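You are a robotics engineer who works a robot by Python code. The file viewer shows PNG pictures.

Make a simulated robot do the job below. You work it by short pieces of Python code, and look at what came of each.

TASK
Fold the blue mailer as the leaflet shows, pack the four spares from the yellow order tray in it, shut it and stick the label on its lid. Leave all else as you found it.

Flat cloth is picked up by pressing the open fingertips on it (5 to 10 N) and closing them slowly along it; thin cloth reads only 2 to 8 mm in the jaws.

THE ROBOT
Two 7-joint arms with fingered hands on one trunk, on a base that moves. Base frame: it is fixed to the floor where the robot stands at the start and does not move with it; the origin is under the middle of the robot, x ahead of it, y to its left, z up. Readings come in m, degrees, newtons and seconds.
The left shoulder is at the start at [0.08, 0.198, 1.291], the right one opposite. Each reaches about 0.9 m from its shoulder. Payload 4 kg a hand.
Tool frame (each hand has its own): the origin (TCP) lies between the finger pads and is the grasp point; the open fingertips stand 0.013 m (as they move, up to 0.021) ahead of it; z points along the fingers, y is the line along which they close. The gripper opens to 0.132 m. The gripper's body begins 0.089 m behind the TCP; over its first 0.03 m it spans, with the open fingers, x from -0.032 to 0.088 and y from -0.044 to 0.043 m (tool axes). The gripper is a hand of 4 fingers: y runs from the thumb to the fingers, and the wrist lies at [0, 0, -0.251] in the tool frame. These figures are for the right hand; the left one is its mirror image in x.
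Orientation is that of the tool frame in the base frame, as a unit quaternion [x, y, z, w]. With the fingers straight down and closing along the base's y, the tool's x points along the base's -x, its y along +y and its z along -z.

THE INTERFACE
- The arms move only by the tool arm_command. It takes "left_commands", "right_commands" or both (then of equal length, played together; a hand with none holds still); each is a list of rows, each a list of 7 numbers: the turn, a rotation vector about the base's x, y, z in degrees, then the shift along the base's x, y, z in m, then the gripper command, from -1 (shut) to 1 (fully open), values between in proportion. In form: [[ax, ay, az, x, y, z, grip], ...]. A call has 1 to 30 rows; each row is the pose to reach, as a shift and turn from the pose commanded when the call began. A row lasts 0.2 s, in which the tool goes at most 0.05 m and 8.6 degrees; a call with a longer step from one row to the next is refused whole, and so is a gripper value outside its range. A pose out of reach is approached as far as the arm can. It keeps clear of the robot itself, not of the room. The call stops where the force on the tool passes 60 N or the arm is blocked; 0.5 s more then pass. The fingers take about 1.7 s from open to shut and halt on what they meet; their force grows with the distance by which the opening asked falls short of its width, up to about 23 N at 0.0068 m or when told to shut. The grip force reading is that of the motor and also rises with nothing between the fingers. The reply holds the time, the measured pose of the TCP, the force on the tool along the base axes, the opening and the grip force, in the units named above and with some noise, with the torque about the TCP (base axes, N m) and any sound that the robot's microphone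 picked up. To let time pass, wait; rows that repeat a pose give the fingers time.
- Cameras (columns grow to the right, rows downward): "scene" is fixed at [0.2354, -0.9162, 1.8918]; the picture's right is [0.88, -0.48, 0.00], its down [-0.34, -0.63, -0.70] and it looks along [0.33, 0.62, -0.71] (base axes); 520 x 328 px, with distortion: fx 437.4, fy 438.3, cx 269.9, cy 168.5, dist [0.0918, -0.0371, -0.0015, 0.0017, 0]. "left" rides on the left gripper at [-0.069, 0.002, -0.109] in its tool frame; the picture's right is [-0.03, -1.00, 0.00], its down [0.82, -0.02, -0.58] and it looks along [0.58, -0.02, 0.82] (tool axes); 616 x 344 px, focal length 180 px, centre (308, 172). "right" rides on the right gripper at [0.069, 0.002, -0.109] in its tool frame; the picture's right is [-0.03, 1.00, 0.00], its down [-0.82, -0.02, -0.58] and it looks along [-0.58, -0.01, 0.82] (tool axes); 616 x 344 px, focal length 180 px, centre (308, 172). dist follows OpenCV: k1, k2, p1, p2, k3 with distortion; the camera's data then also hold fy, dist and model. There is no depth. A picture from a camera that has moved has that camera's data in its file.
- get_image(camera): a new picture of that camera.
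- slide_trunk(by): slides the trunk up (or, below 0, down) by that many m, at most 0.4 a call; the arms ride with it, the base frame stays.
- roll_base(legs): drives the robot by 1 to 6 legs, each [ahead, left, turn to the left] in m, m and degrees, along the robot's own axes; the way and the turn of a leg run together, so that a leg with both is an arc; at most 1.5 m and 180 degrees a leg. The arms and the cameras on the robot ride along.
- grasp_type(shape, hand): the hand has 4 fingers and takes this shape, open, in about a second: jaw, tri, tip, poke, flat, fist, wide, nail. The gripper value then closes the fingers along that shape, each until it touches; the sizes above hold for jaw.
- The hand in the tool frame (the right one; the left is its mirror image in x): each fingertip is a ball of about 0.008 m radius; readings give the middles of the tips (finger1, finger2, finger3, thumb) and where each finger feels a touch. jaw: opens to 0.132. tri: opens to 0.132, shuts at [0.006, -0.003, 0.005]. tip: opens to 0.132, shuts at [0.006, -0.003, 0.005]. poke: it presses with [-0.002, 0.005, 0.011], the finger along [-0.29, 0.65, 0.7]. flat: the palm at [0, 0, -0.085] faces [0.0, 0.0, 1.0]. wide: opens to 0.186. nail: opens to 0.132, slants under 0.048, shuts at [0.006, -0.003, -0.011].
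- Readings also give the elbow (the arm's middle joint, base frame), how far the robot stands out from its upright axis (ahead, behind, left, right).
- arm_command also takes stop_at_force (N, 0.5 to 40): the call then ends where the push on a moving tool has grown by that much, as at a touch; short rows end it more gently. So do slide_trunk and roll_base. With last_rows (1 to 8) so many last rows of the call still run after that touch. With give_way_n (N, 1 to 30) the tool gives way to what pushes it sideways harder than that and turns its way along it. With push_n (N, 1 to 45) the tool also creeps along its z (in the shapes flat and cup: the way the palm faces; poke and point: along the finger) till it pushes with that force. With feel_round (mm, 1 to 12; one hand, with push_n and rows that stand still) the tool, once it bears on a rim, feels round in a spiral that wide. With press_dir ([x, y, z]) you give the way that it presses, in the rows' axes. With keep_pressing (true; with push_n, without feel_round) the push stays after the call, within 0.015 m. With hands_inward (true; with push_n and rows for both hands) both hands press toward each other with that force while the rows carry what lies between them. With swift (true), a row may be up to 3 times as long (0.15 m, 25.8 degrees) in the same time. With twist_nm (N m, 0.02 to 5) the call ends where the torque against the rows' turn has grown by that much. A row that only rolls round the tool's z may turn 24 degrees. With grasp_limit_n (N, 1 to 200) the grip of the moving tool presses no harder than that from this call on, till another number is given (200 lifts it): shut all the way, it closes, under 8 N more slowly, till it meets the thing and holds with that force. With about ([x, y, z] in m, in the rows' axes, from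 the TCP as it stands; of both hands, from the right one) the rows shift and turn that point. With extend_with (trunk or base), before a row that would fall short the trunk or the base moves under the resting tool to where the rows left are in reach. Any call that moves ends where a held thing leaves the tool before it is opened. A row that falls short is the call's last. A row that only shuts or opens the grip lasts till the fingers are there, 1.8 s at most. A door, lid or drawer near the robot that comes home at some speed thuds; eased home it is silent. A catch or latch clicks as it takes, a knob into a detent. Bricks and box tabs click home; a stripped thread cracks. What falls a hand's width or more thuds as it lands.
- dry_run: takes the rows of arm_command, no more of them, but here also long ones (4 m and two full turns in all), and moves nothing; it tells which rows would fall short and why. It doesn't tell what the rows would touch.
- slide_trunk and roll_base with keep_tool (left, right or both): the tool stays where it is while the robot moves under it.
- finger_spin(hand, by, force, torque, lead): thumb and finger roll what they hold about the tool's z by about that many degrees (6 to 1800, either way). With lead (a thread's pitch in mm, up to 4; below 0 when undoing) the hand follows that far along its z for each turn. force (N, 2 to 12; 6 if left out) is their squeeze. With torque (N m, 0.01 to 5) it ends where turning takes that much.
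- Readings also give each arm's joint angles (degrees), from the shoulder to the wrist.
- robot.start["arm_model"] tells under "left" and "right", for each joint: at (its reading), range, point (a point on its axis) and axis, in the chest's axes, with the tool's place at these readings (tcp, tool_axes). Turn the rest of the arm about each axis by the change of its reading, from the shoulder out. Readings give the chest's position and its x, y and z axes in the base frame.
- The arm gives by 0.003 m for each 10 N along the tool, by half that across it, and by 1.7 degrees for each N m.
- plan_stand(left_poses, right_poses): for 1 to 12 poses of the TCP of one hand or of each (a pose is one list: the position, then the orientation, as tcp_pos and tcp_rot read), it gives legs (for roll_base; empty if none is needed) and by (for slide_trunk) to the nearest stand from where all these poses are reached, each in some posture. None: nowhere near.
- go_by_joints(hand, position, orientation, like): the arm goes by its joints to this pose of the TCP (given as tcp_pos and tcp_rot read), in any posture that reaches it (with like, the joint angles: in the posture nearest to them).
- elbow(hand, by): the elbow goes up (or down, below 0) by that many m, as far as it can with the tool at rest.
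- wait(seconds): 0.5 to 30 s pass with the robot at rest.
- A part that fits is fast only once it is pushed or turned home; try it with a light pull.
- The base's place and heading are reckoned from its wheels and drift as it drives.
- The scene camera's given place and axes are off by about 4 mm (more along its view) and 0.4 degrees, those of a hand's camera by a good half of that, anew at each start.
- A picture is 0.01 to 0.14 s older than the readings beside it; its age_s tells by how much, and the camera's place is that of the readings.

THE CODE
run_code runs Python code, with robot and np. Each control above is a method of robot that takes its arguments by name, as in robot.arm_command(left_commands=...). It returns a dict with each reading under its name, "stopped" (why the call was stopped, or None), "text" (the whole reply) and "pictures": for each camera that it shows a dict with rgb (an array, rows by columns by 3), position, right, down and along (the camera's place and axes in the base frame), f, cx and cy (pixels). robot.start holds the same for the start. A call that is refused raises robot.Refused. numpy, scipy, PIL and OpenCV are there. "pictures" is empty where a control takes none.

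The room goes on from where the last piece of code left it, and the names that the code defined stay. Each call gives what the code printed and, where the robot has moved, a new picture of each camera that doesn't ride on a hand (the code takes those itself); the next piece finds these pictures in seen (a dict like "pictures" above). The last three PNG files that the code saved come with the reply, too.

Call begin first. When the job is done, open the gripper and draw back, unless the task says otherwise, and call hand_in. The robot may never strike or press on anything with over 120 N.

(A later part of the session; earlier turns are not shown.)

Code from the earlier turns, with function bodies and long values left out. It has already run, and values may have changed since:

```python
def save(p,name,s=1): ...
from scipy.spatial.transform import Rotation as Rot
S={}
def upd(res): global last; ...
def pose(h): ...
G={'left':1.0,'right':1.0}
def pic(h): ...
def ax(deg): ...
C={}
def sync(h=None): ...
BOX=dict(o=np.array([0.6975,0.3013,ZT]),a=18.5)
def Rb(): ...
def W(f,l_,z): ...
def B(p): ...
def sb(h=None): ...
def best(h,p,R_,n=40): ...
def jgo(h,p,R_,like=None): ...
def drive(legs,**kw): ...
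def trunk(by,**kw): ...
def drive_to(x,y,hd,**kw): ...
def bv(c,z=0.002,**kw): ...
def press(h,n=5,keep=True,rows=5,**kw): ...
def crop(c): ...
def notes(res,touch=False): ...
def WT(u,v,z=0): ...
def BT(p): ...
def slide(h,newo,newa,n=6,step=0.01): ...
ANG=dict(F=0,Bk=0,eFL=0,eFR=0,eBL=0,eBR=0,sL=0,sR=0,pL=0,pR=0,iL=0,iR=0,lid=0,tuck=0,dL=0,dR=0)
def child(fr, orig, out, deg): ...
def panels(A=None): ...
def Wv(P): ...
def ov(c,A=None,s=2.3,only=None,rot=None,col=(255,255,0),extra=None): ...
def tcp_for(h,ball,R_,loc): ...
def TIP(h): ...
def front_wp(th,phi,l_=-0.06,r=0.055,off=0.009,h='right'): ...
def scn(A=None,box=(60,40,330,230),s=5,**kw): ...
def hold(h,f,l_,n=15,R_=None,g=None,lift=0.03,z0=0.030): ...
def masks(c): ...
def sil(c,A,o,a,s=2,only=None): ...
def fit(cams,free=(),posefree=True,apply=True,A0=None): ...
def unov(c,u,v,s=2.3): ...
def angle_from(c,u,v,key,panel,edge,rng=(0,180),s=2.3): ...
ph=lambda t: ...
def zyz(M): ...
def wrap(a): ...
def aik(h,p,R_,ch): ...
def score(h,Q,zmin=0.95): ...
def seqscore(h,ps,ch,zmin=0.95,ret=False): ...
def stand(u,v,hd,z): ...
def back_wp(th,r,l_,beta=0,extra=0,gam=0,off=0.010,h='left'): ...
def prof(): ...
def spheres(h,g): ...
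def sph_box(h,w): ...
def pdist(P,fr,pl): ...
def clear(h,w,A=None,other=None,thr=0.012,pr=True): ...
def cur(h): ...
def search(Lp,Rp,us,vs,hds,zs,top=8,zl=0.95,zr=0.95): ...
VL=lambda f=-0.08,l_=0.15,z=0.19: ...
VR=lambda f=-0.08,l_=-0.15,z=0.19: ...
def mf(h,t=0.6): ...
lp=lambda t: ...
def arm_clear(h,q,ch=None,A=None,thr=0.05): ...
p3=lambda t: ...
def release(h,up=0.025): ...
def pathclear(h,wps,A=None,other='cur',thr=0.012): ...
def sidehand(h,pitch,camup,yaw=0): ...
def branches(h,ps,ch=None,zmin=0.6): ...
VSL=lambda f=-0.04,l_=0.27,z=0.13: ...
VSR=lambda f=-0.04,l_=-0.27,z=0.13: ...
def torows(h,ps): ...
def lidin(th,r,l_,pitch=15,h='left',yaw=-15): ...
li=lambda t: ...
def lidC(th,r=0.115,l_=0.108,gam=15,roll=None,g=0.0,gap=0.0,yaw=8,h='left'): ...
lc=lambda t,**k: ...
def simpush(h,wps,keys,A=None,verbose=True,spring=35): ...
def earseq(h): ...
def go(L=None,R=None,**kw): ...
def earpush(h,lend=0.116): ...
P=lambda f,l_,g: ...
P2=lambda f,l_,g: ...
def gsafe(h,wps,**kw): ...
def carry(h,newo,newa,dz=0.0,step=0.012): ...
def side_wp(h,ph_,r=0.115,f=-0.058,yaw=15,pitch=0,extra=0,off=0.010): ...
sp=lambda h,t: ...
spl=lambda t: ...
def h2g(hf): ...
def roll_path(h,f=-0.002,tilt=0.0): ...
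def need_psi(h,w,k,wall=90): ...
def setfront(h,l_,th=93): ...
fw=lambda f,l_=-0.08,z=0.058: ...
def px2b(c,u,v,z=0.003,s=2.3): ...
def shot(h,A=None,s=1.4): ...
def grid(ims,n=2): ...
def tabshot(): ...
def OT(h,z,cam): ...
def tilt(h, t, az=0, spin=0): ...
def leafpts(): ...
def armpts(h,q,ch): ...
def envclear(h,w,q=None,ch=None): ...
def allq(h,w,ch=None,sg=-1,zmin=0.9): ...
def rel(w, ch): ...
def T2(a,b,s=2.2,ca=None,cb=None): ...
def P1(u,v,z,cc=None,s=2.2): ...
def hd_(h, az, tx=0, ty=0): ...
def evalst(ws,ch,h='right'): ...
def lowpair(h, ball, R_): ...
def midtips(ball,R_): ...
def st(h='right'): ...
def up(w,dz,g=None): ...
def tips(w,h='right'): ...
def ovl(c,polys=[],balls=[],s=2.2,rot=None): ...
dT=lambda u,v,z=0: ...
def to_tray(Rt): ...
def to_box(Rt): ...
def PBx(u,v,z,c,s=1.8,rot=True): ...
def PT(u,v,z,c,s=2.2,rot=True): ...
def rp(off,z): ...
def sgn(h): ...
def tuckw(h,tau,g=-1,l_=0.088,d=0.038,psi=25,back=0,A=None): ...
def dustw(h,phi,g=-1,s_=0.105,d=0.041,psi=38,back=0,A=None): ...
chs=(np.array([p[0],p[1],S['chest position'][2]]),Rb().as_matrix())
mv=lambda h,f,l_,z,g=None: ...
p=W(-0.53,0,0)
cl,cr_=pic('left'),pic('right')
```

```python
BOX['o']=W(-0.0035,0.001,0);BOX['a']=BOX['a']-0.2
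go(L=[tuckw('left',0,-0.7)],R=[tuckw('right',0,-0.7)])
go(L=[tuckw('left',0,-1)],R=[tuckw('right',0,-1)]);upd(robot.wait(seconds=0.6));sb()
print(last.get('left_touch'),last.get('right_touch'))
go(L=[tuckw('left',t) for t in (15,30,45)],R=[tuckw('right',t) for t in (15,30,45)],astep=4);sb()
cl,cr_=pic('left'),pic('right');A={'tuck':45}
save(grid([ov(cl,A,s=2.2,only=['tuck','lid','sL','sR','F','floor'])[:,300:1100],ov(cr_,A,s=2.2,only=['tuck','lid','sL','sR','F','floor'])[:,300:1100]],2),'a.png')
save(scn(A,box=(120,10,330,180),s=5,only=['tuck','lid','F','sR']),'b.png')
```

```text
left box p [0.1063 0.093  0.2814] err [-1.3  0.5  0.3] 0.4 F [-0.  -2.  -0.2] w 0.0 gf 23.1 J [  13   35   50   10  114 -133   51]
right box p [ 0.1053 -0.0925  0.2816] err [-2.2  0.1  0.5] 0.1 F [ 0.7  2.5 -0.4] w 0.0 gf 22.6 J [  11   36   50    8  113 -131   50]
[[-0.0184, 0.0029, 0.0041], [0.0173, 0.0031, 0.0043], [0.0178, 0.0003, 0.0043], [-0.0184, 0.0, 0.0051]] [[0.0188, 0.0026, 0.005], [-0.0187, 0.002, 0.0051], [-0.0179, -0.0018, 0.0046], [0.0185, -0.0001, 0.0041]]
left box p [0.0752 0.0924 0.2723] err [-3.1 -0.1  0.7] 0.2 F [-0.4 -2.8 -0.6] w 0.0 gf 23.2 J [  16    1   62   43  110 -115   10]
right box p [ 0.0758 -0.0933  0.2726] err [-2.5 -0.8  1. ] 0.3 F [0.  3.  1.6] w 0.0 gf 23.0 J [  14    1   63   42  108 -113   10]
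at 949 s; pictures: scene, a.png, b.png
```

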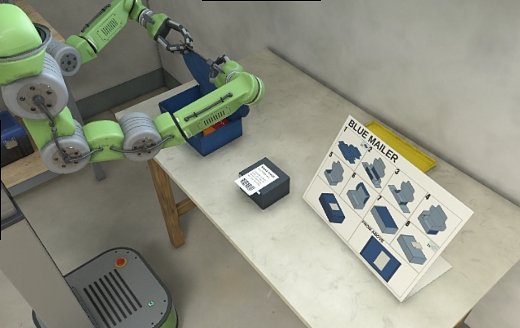

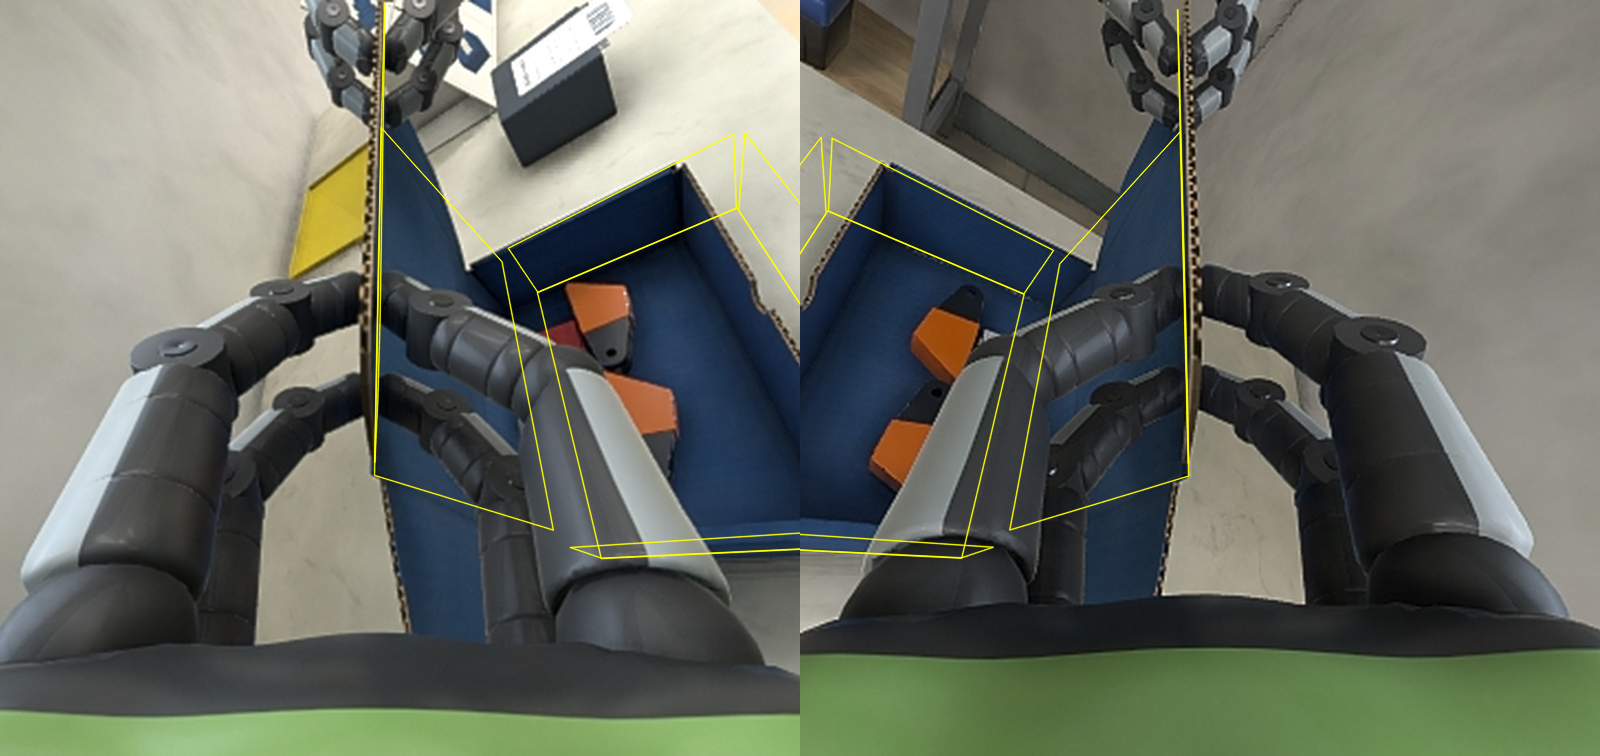

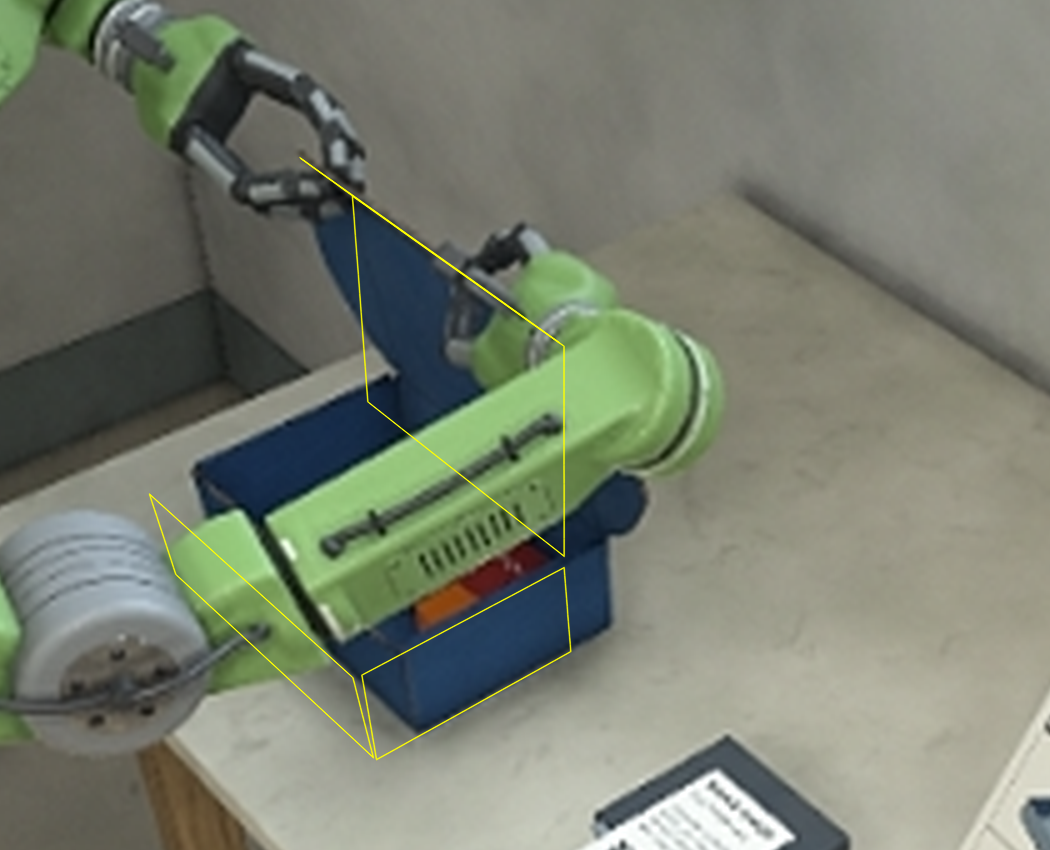

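```python
def Pc(c,u,v,z,s=2.2,x0=0): return PBx(u+x0,v,z,c,s,rot=(c['down'][2]>0))
print('R wall',Pc(cl,470,268,0.079,x0=300),Pc(cl,675,163,0.079,x0=300),'F corner',Pc(cl,682,167,0.077,x0=300))
print('L wall',Pc(cr_,1094-800,268,0.079,x0=300),Pc(cr_,893-800,163,0.079,x0=300),'F corner',Pc(cr_,885-800,165,0.077,x0=300))
cre=panels({'tuck':45})['tuck'][0][0];print('crease',cre)
print(mf('left'),mf('right'),S['left_moment'],S['right_moment'])
```

```text
R wall [ 0.1219 -0.1274  0.079 ] [-0.0484 -0.1289  0.079 ] F corner [-0.0511 -0.1238  0.077 ]
L wall [0.1255 0.1324 0.079 ] [-0.0472  0.1347  0.079 ] F corner [-0.051   0.1308  0.077 ]
crease [0.1044 0.     0.2411]
[ 0.  -3.1  0.3] [-0.8  3.1  1. ] [-0.04, 0.18, 0.0] [0.04, 0.15, -0.06]
at 950 s; pictures: scene
```

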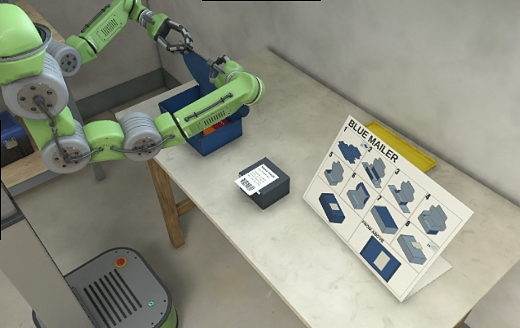

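```python
BOX['o']=W(0.038,0.002,0);ANG['Bk']=86;ANG['lid']=12.3
for h in ('left','right'): print(B(pose(h)[0]).round(4),B(tuckw(h,32)[0]).round(4),np.degrees((pose(h)[1]*tuckw(h,32)[1].inv()).magnitude()))
def tw(h,t,dz=0,dl=0,g=-1):
    w=tuckw(h,t,g);return (w[0]+Rb().apply([0,-0.002+dl*sgn(h),dz]),w[1],w[2])
go(L=[tw('left',t,dz,0.0005) for t,dz in ((40,-0.0005),(55,-0.001),(70,-0.0015))],R=[tw('right',t,dz,0.0005) for t,dz in ((40,-0.0005),(55,-0.001),(70,-0.0015))],astep=3);sb()
print(mf('left'),mf('right'),S['left_moment'],S['right_moment'])
def look2(A,only,x0=300,x1=1100,s=2.2,name='a.png'):
    global cl,cr_
    cl,cr_=pic('left'),pic('right');save(grid([ov(cl,A,s=s,only=only)[:,x0:x1],ov(cr_,A,s=s,only=only)[:,x0:x1]],2),name)
A={'tuck':70};look2(A,['tuck','lid','sL','sR','F','floor'])
save(scn(A,box=(120,10,330,180),s=5,only=['tuck','lid','F','sR']),'b.png')
```

```text
[0.0377 0.0904 0.272 ] [0.039  0.0925 0.2707] 0.28274611230395935
[ 0.0383 -0.0952  0.2724] [ 0.039  -0.0925  0.2707] 0.17135477369067148
left box p [0.0233 0.0912 0.2483] err [-2.4  0.2  1.6] 0.3 F [ 0.4 -3.8  1.5] w 0.0 gf 22.5 J [  18   -8   51   56  115 -101  -38]
right box p [ 0.0235 -0.0934  0.2486] err [-2.2  1.6  1.9] 0.3 F [-1.3  5.1  4.4] w 0.0 gf 22.4 J [ 16  -8  53  55 114 -99 -39]
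[-0.6 -5.2  1.8] [-1.   5.4  3.4] [-0.03, 0.01, 0.0] [0.0, -0.03, -0.03]
at 955 s; pictures: scene, a.png, b.png
```

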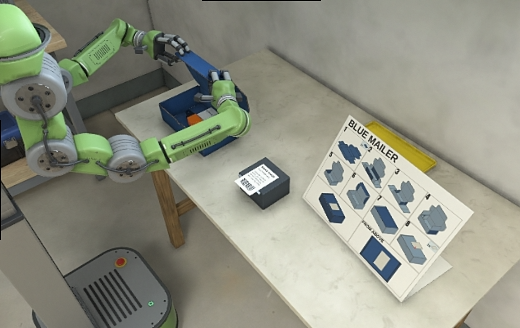

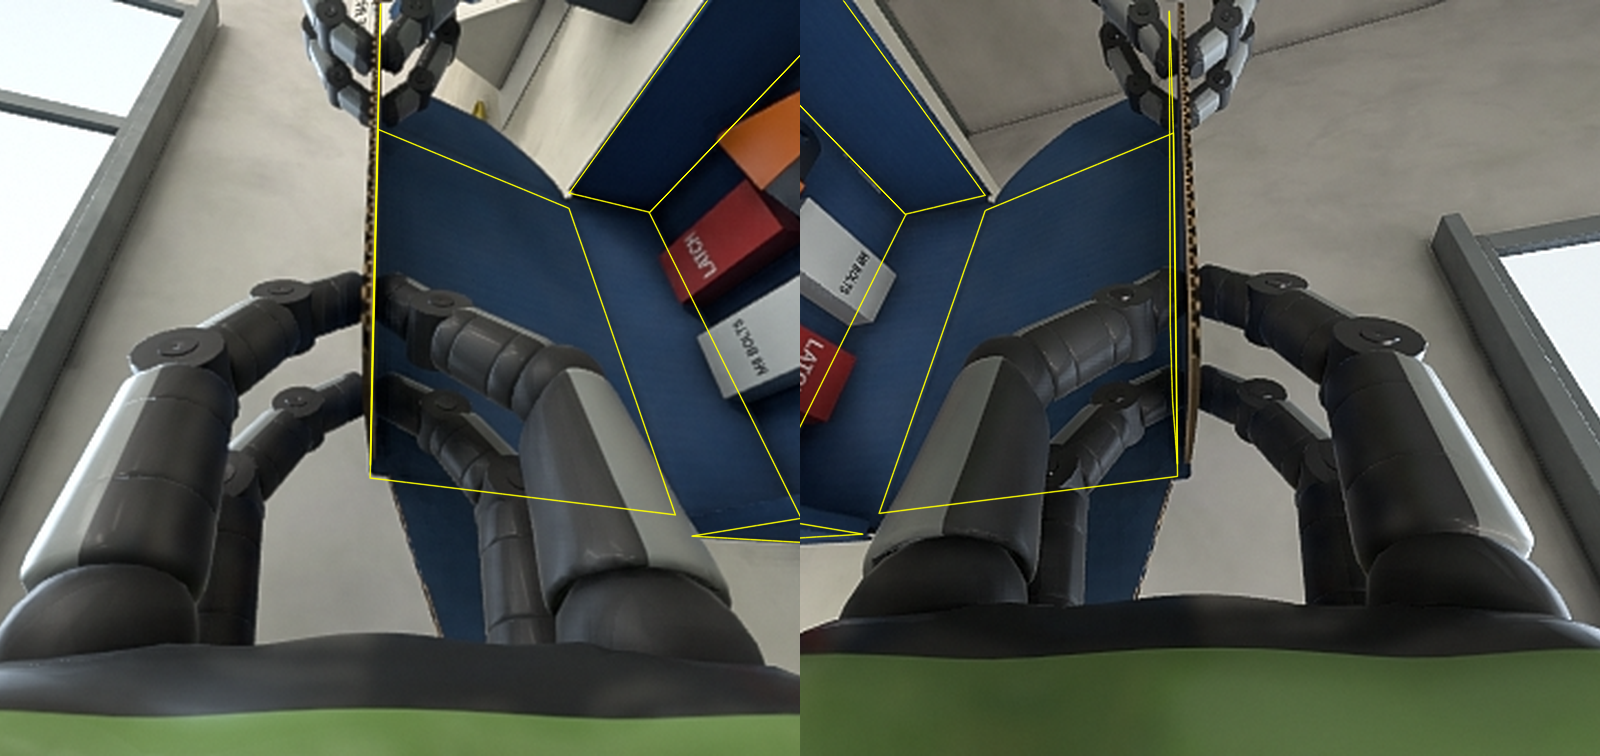

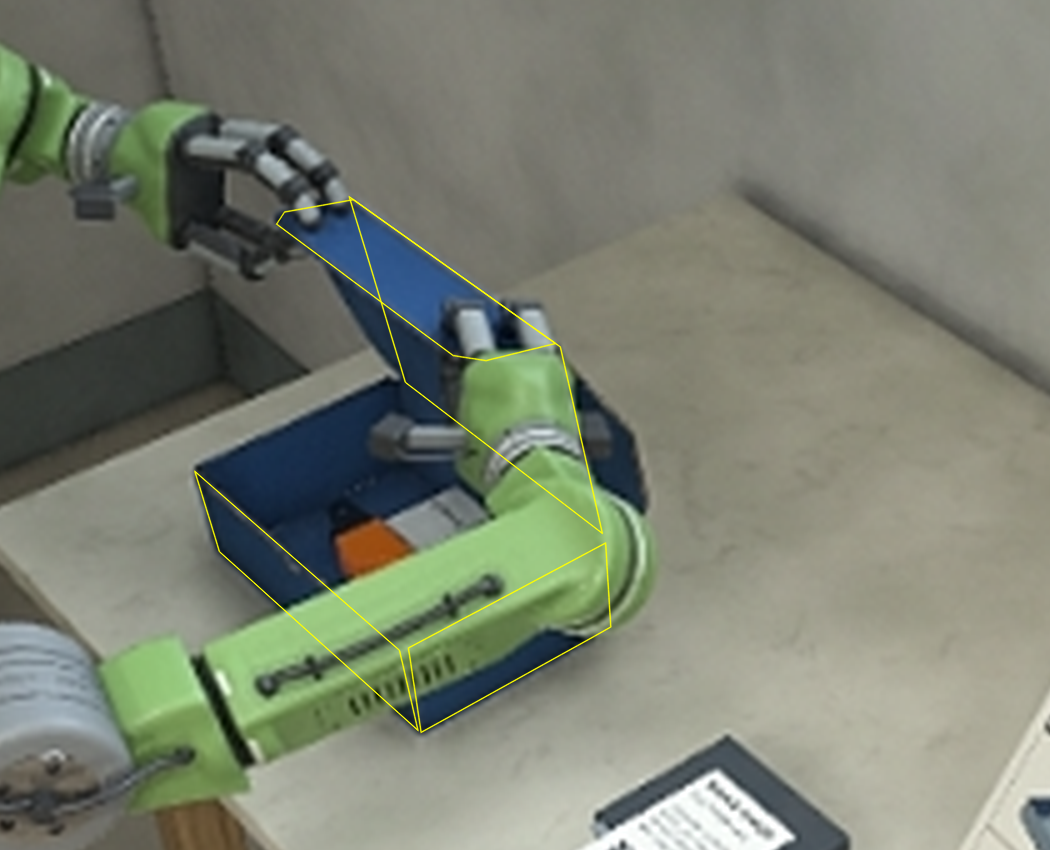

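```python
go(L=[tw('left',t,-0.0015,-0.0005) for t in (85,102)],R=[tw('right',t,-0.0015,-0.0005) for t in (85,102)],astep=3);sb()
print(mf('left'),mf('right'),S['left_moment'],S['right_moment'])
look2({'tuck':102},['tuck','lid','sL','sR','F','floor'],name='b.png')
go(L=[tw('left',t,0,-0.0005) for t in (85,72)],R=[tw('right',t,0,-0.0005) for t in (85,72)],astep=4);sb()
go(L=[tw('left',72,g=-0.3)],R=[tw('right',72,g=-0.3)]);upd(robot.wait(seconds=1))
look2({'tuck':68},['tuck','lid','sL','sR','F','floor'])
```

```text
left box p [0.0258 0.0903 0.2265] err [-1.6  0.3  1.8] 0.3 F [ 1.1 -2.7  1.8] w 0.0 gf 23.0 J [  18    0   36   52  130 -101  -80]
right box p [ 0.025  -0.094   0.2258] err [-2.4  0.1  1.1] 0.2 F [-1.4  2.1  3.2] w 0.0 gf 22.8 J [ 15   0  37  52 129 -99 -81]
[ 0.4 -2.4  2.4] [-0.9  2.1  3.5] [-0.03, 0.0, 0.02] [0.02, -0.05, 0.03]
left box p [0.0237 0.0899 0.2481] err [-1.7 -0.2  1.3] 0.5 F [ 1.2 -2.5 -0.1] w 0.0 gf 23.1 J [  18   -7   49   58  116 -100  -40]
right box p [ 0.0224 -0.0933  0.2491] err [-3.   0.7  2.3] 0.3 F [1.  3.7 0.9] w 0.0 gf 23.0 J [ 16  -8  50  57 115 -99 -41]
at 964 s; pictures: scene, b.png, a.png
```

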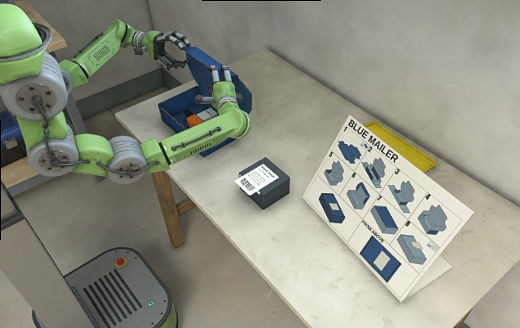

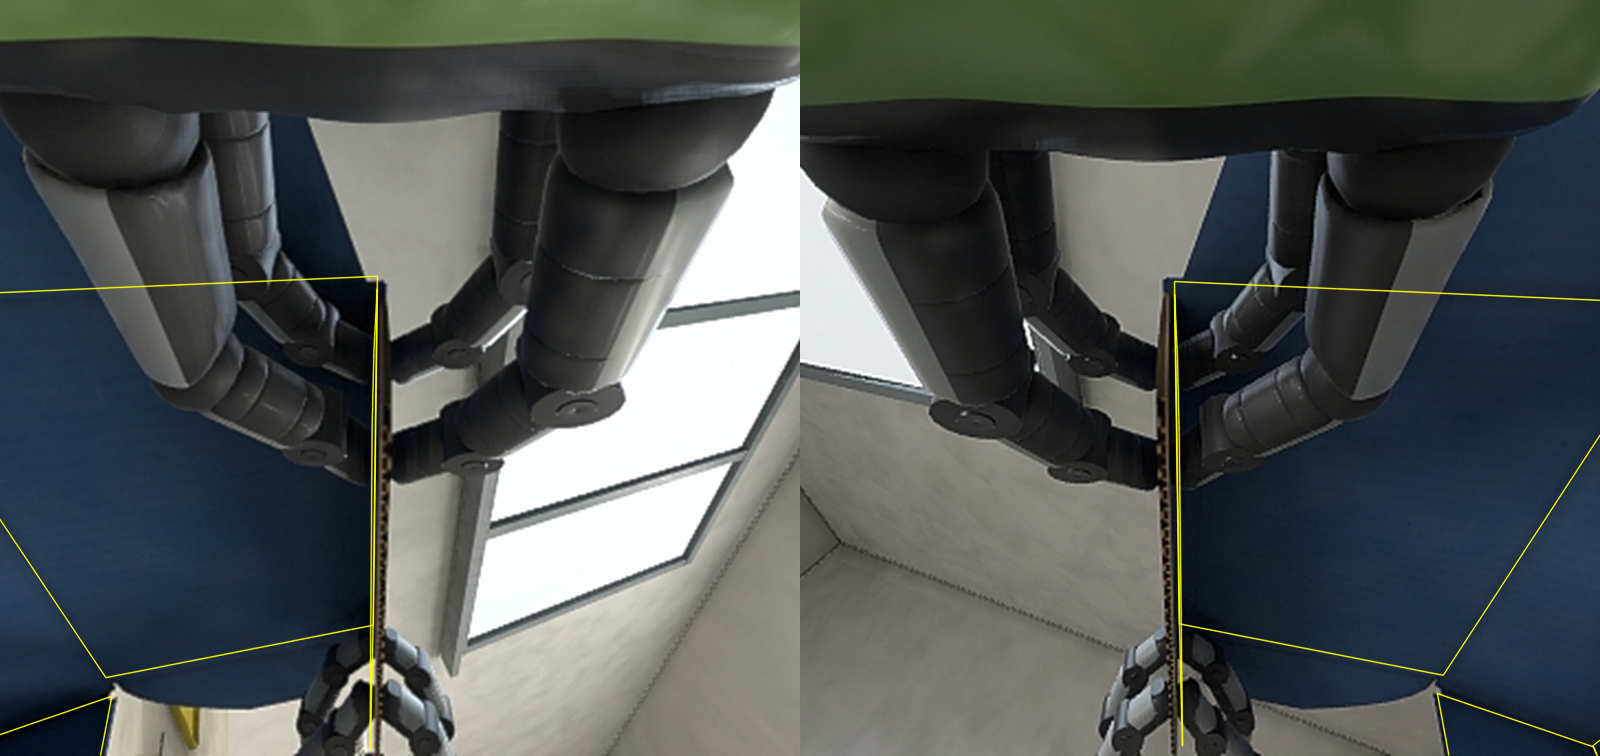

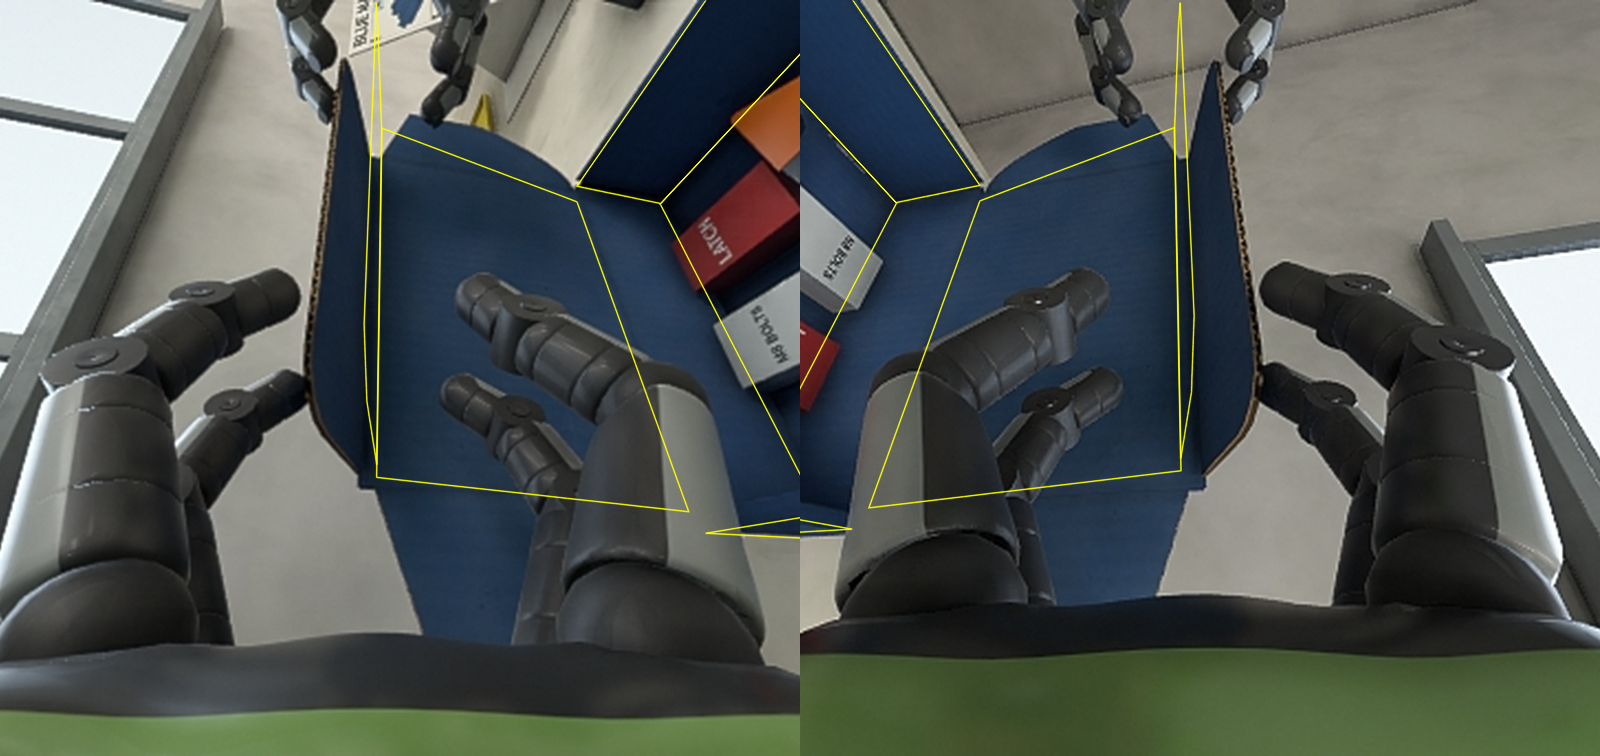

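```python
def backoff(h,d,g=None,dz=0):
    p,R_=C[h];return (p-R_.apply([0,0,d])+np.array([0,0,dz]),R_,G[h] if g is None else g)
go(L=[backoff('left',0,0.1),backoff('left',0.08,0.1)],R=[backoff('right',0,0.1),backoff('right',0.08,0.1)],step=0.015)
ANG.update(Bk=84,lid=3,tuck=66)
cl,cr_=pic('left'),pic('right');cs=pic('scene')
fit([cl,cr_],free=('lid','tuck'),posefree=False)
look2({},['tuck','lid','sL','sR','F','floor','dL','dR'],200,1150)
save(scn(box=(120,10,330,180),s=5),'b.png')
```

```text
fit 12257 -> 11024 shift [0. 0.] da 0.0 {'lid': np.float64(6.0), 'tuck': np.float64(67.5)} table uv [ 0.216 -0.272] a 12.6
at 967 s; pictures: scene, a.png, b.png
```

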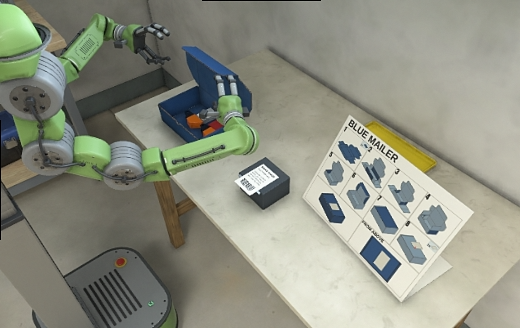

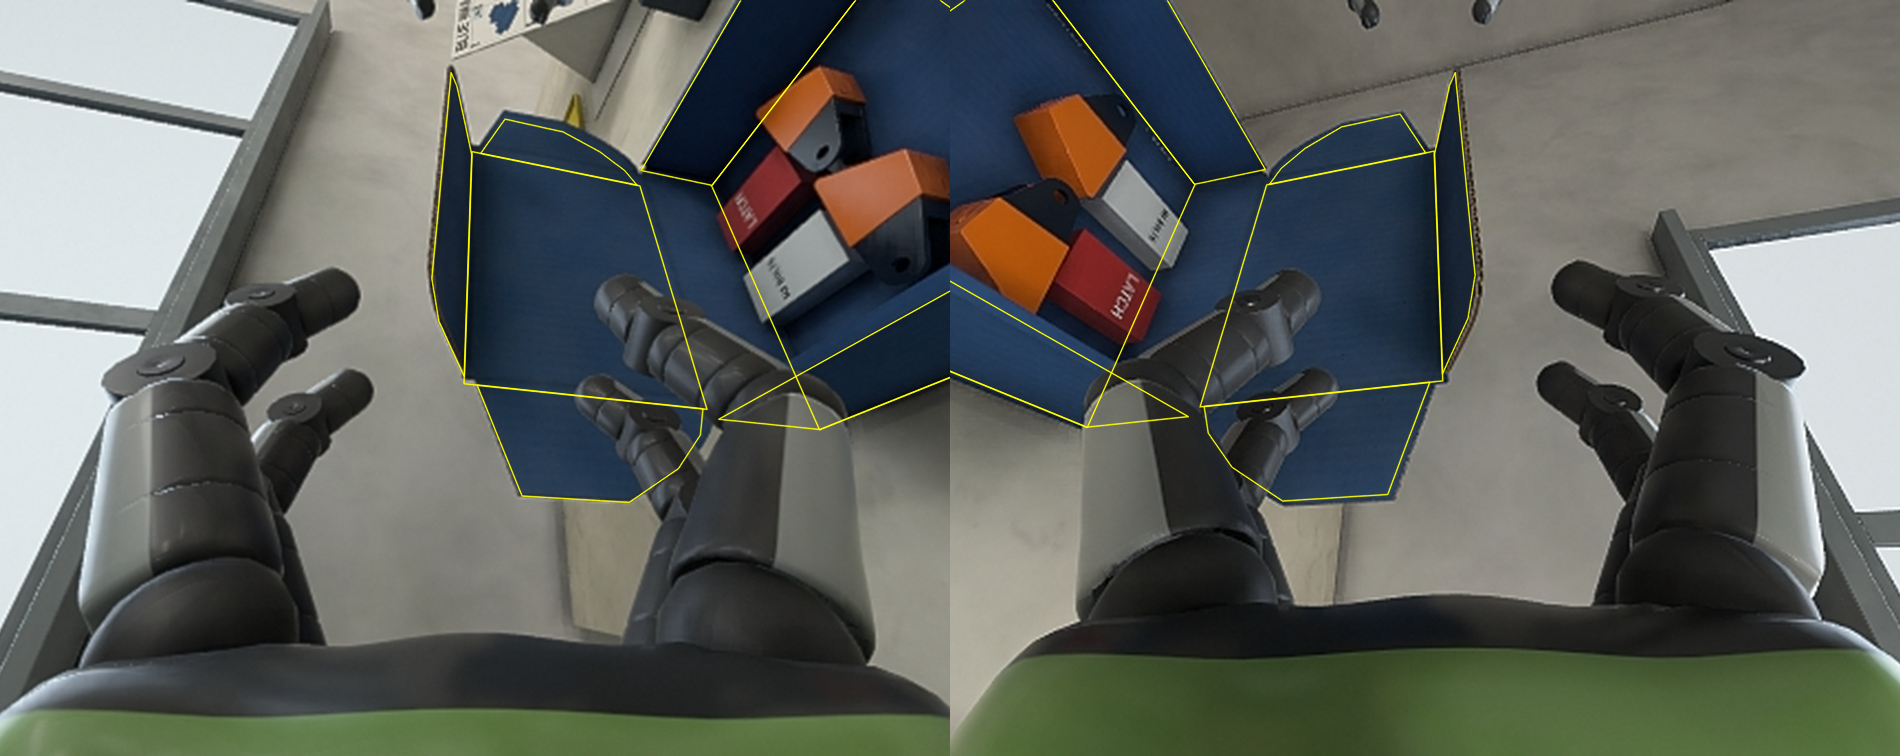

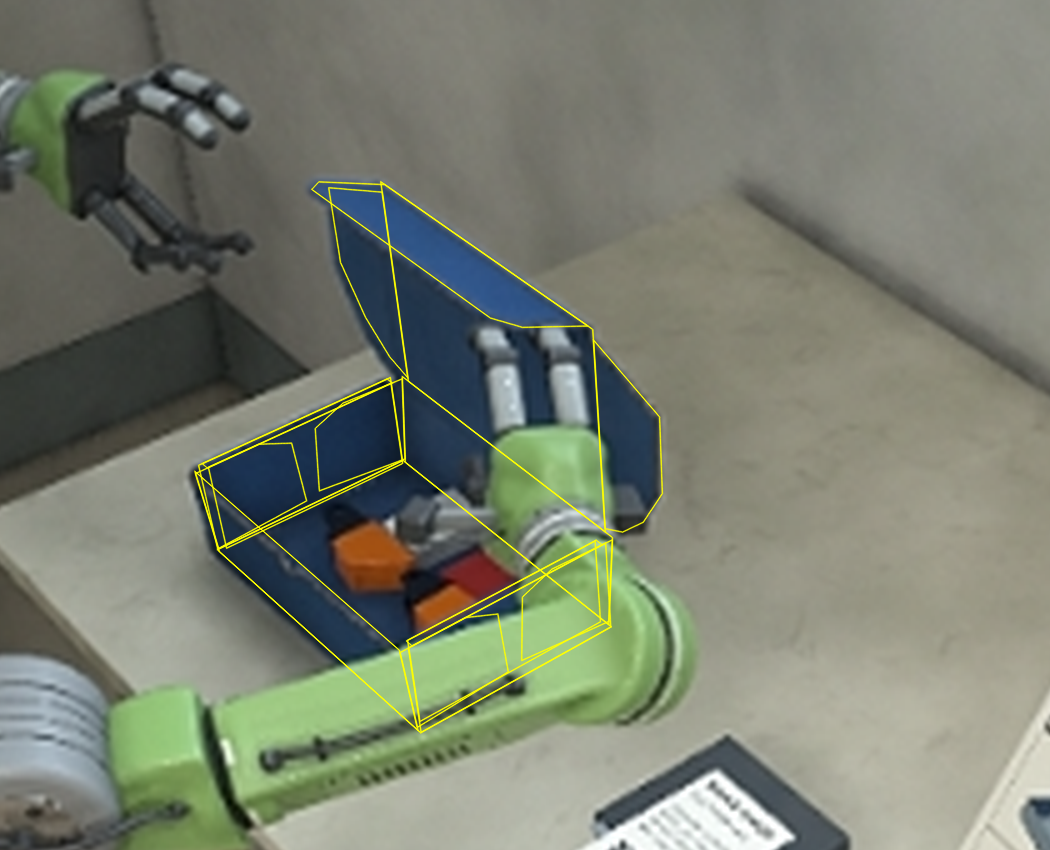

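```python
p=W(-0.525,0,0);drive_to(p[0],p[1],S['robot x, y, heading'][2],keep_tool='both')
ANG['dL']=2
def wpd(h): 
    s=sgn(h);w=dustw(h,0,-0.2,back=0.075)
    from scipy.spatial.transform import Slerp
    Rm=Slerp([0,1],Rot.concatenate([C[h][1],w[1]]))([0.5])[0]
    return [(W(0.03,s*0.23,0.26),Rm,-0.2),w]
for h in ('left','right'): print(pathclear(h,wpd(h),thr=0.02))
go(L=wpd('left'),R=wpd('right'));sb()
go(L=[dustw('left',0,-0.4)],R=[dustw('right',0,-0.4)],step=0.015);sb()
look2({},['tuck','lid','sL','sR','F','floor','dL','dR'],300,1100)
```

```text
base [0.0956, 0.172, 11.8]
{}
{}
left box p [0.0931 0.2224 0.2312] err [ 1.7 -0.7  0.4] 0.2 F [ 0.2  0.3 -0.4] w 0.0528 gf 0.1 J [  23   38   45   12  108 -144   46]
right box p [ 0.0921 -0.2217  0.2327] err [0.6 1.4 1.9] 0.2 F [-0.1 -0.4 -0.3] w 0.0525 gf 0.1 J [  22   37   46   12  107 -143   46]
left box p [0.0941 0.1648 0.1834] err [ 2.6  0.8 -1.3] 0.3 F [-0.1 -0.2  0.2] w 0.0388 gf 0.1 J [  18   29   44   20  101 -134   42]
right box p [ 0.0937 -0.1619  0.1854] err [2.3 2.1 0.7] 0.0 F [0.4 0.6 0.3] w 0.0396 gf 0.0 J [  16   29   45   20  100 -133   41]
at 973 s; pictures: scene, a.png
```

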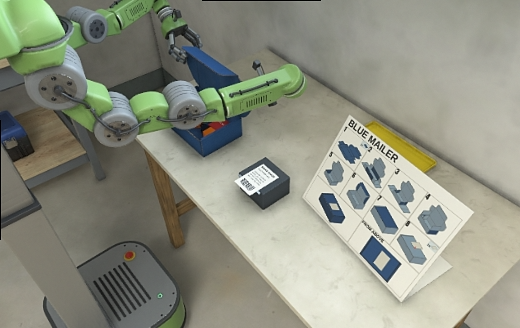

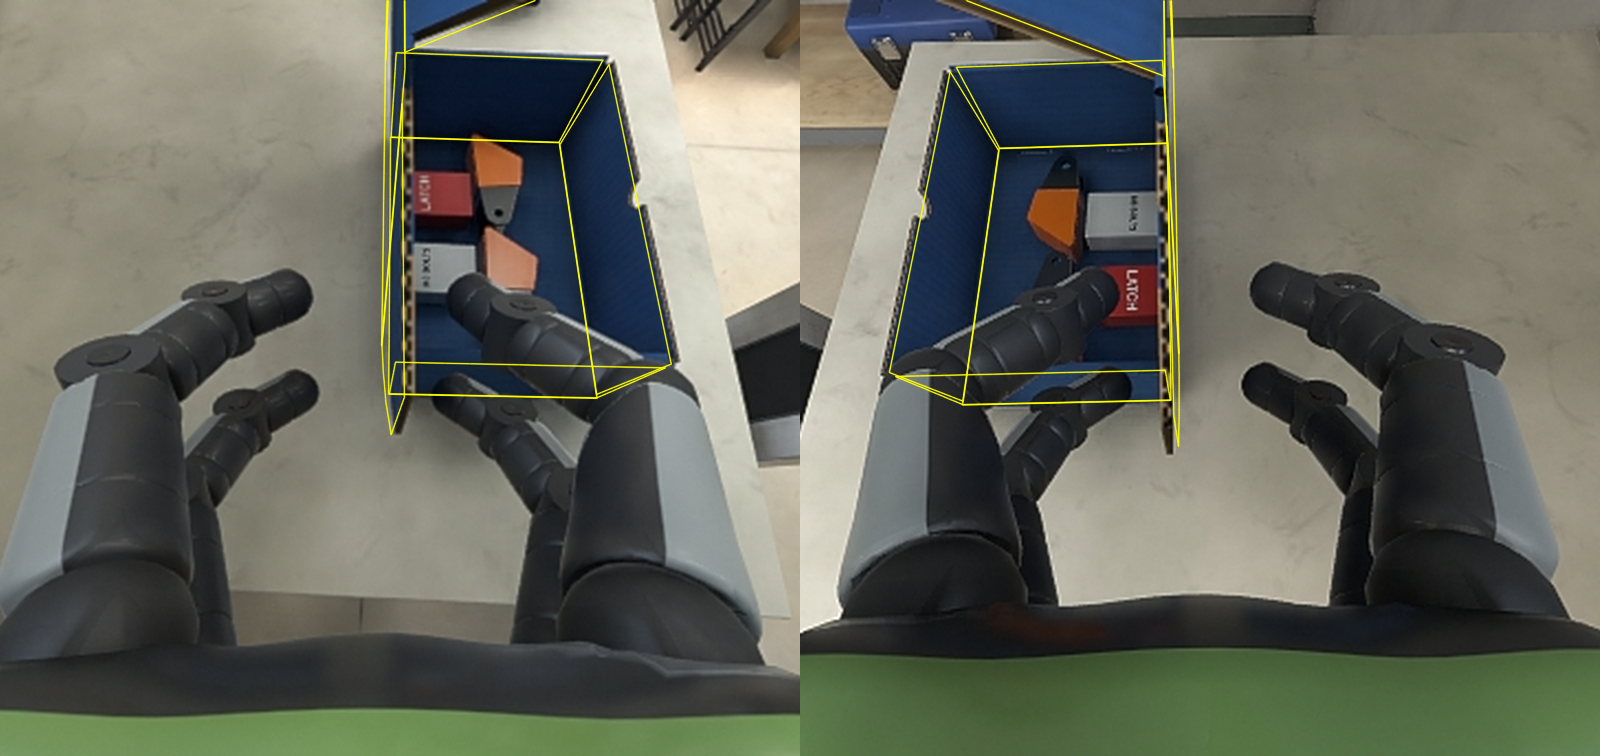

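```python
BOX['o']=W(-0.0025,-0.001,0);sync()
go(L=[dustw('left',0,-0.7)],R=[dustw('right',0,-0.7)]);upd(robot.wait(seconds=0.5));sb();sync()
go(L=[dustw('left',0,-1)],R=[dustw('right',0,-1)]);upd(robot.wait(seconds=0.6));sb()
print(last.get('left_touch'),last.get('right_touch'))
go(L=[dustw('left',t) for t in (10,20,30,40,50)],R=[dustw('right',t) for t in (10,20,30,40,50)],astep=3.5);sb()
print(mf('left'),mf('right'),S['left_moment'],S['right_moment'])
A={'dL':50,'dR':50};look2(A,['tuck','lid','sL','sR','F','floor','dL','dR'],200,1150)
save(scn(A,box=(120,10,330,180),s=5),'b.png')
```

```text
left box p [0.0917 0.163  0.1865] err [ 0.3 -1.   1.8] 0.3 F [0.3 0.1 0.7] w 0.0185 gf 0.0 J [  18   27   47   21  102 -135   43]
right box p [ 0.0907 -0.1641  0.185 ] err [-0.8 -0.2  0.3] 0.0 F [ 0.5  0.1 -1.1] w 0.0167 gf 0.0 J [  17   28   46   20  101 -134   42]
left box p [0.0895 0.1634 0.183 ] err [-2.  -0.6 -1.7] 0.3 F [-0.6 -1.9 -1.1] w 0.0001 gf 23.0 J [  18   27   46   21  102 -135   43]
right box p [ 0.0916 -0.1629  0.1837] err [ 0.2  1.  -1. ] 0.1 F [0.1 1.9 0.2] w 0.0 gf 22.6 J [  16   28   46   20  101 -134   42]
[[-0.0188, 0.0021, 0.004], [0.0184, 0.0015, 0.0045], [0.0191, -0.0023, 0.0038], [-0.0199, -0.0009, 0.0045]] [[0.0188, 0.0021, 0.005], [-0.0186, 0.0012, 0.0043], [-0.0186, -0.0016, 0.0047], [0.0189, -0.0011, 0.005]]
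left box p [0.055  0.1487 0.1839] err [-2.   0.8 -0.8] 0.5 F [-2.1  0.6  4.1] w 0.0001 gf 22.6 J [ 13 -30  73  67  67 -91  66]
right box p [ 0.057  -0.1496  0.1844] err [ 0.  -1.7 -0.3] 0.2 F [-0.2 -1.4  0.3] w 0.0 gf 23.3 J [ 12 -30  74  65  67 -90  66]
[-2.2  0.9  3.5] [ 0.4 -2.1  1.5] [0.24, 0.02, -0.18] [-0.19, 0.03, 0.07]
at 981 s; pictures: scene, a.png, b.png
```

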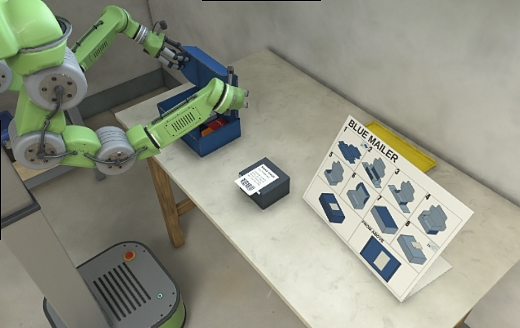

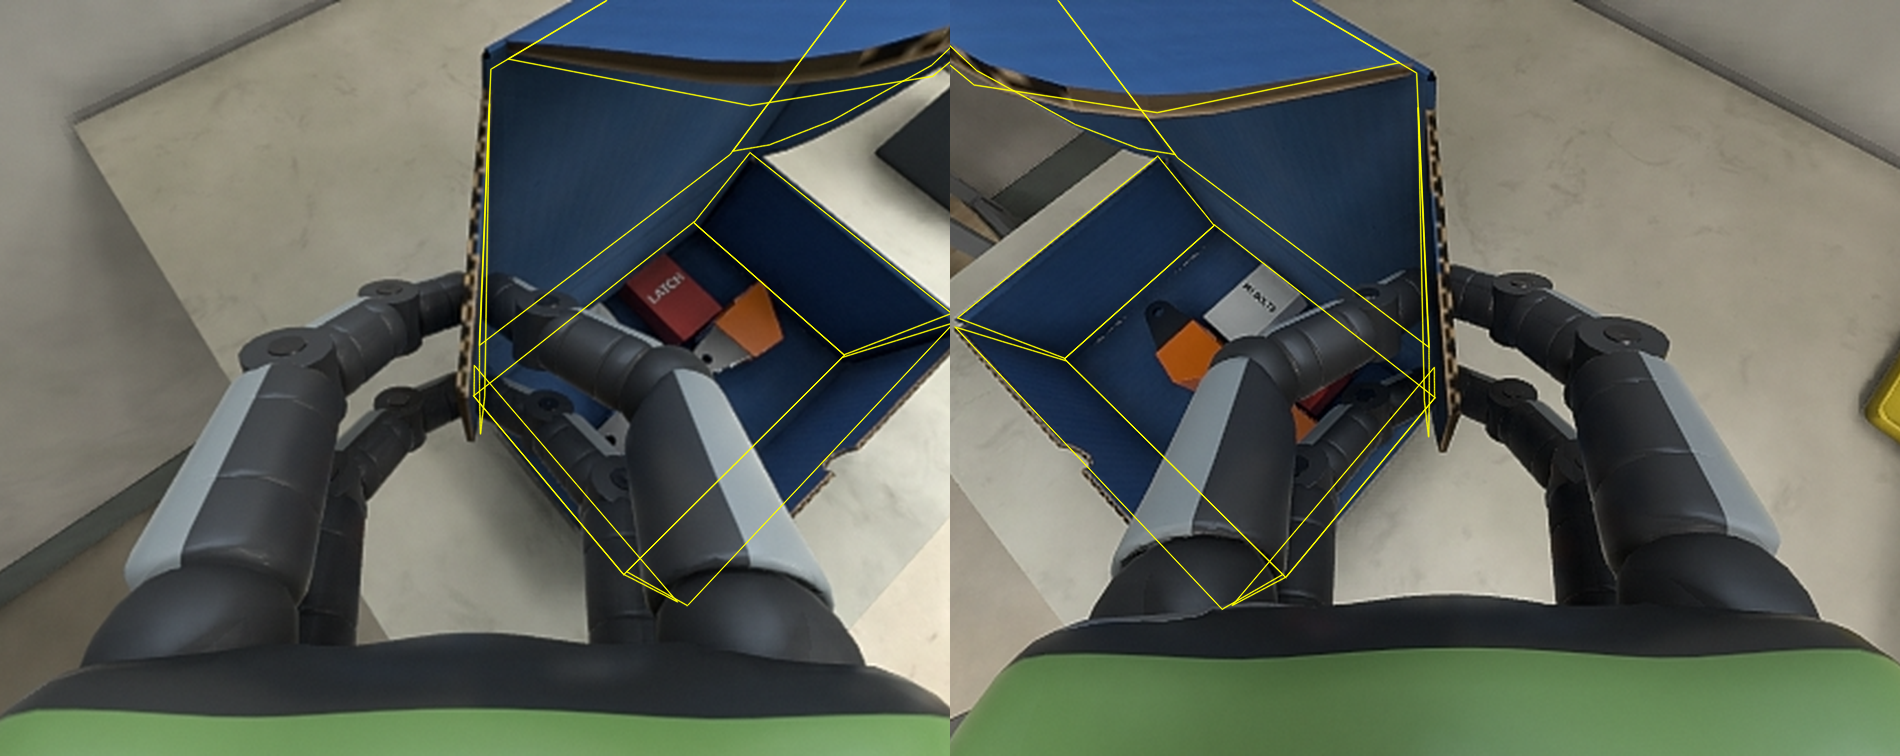

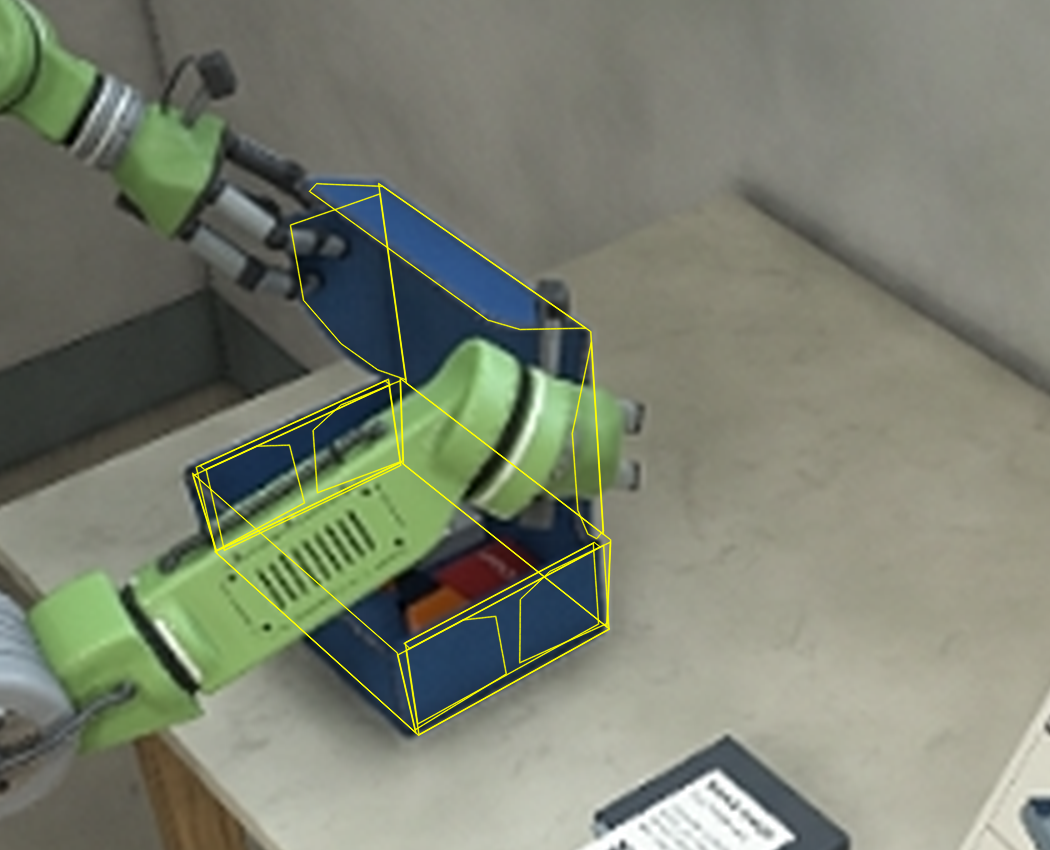

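```python
drive([[-0.10,0,0]],keep_tool='both');sb()
def dw(h,t,g=-1,dz=0.0005):
    w=dustw(h,t,g);return (w[0]+Rb().apply([-0.001,0,dz]),w[1],w[2])
go(L=[dw('left',t) for t in (60,70,80,90)],R=[dw('right',t) for t in (60,70,80,90)],astep=3.5);sb()
print(mf('left'),mf('right'),S['left_moment'],S['right_moment'])
A={'dL':90,'dR':90};look2(A,['tuck','lid','sL','sR','F','floor','dL','dR'],200,1150)
save(scn(A,box=(120,10,330,180),s=5),'b.png')
```

```text
base [-0.0057, 0.1512, 12.2]
left box p [0.0559 0.1476 0.1835] err [0. 0. 0.] 0.0 F [-0.8  1.8  2.3] w 0.0001 gf 22.6 J [ 10  -4  63  47  64 -85  63]
right box p [ 0.0571 -0.15    0.1841] err [0. 0. 0.] 0.0 F [-1.1 -1.8  2.7] w 0.0 gf 22.6 J [ 10  -4  64  46  64 -84  63]
left box p [0.0463 0.1193 0.185 ] err [ 0.8  0.3 -0.2] 0.3 F [ 0.4  3.4 -0.9] w 0.0001 gf 22.8 J [-11 -20  71  58   8 -67 122]
right box p [ 0.0454 -0.1201  0.1848] err [-0.1 -1.1 -0.4] 0.5 F [-0.5 -3.6  0.7] w 0.0 gf 22.9 J [-12 -20  72  56   7 -67 121]
[-0.1  2.4 -1.7] [-0.5 -2.8  0.6] [0.09, 0.08, 0.03] [-0.07, 0.1, 0.02]
at 988 s; pictures: scene, a.png, b.png
```

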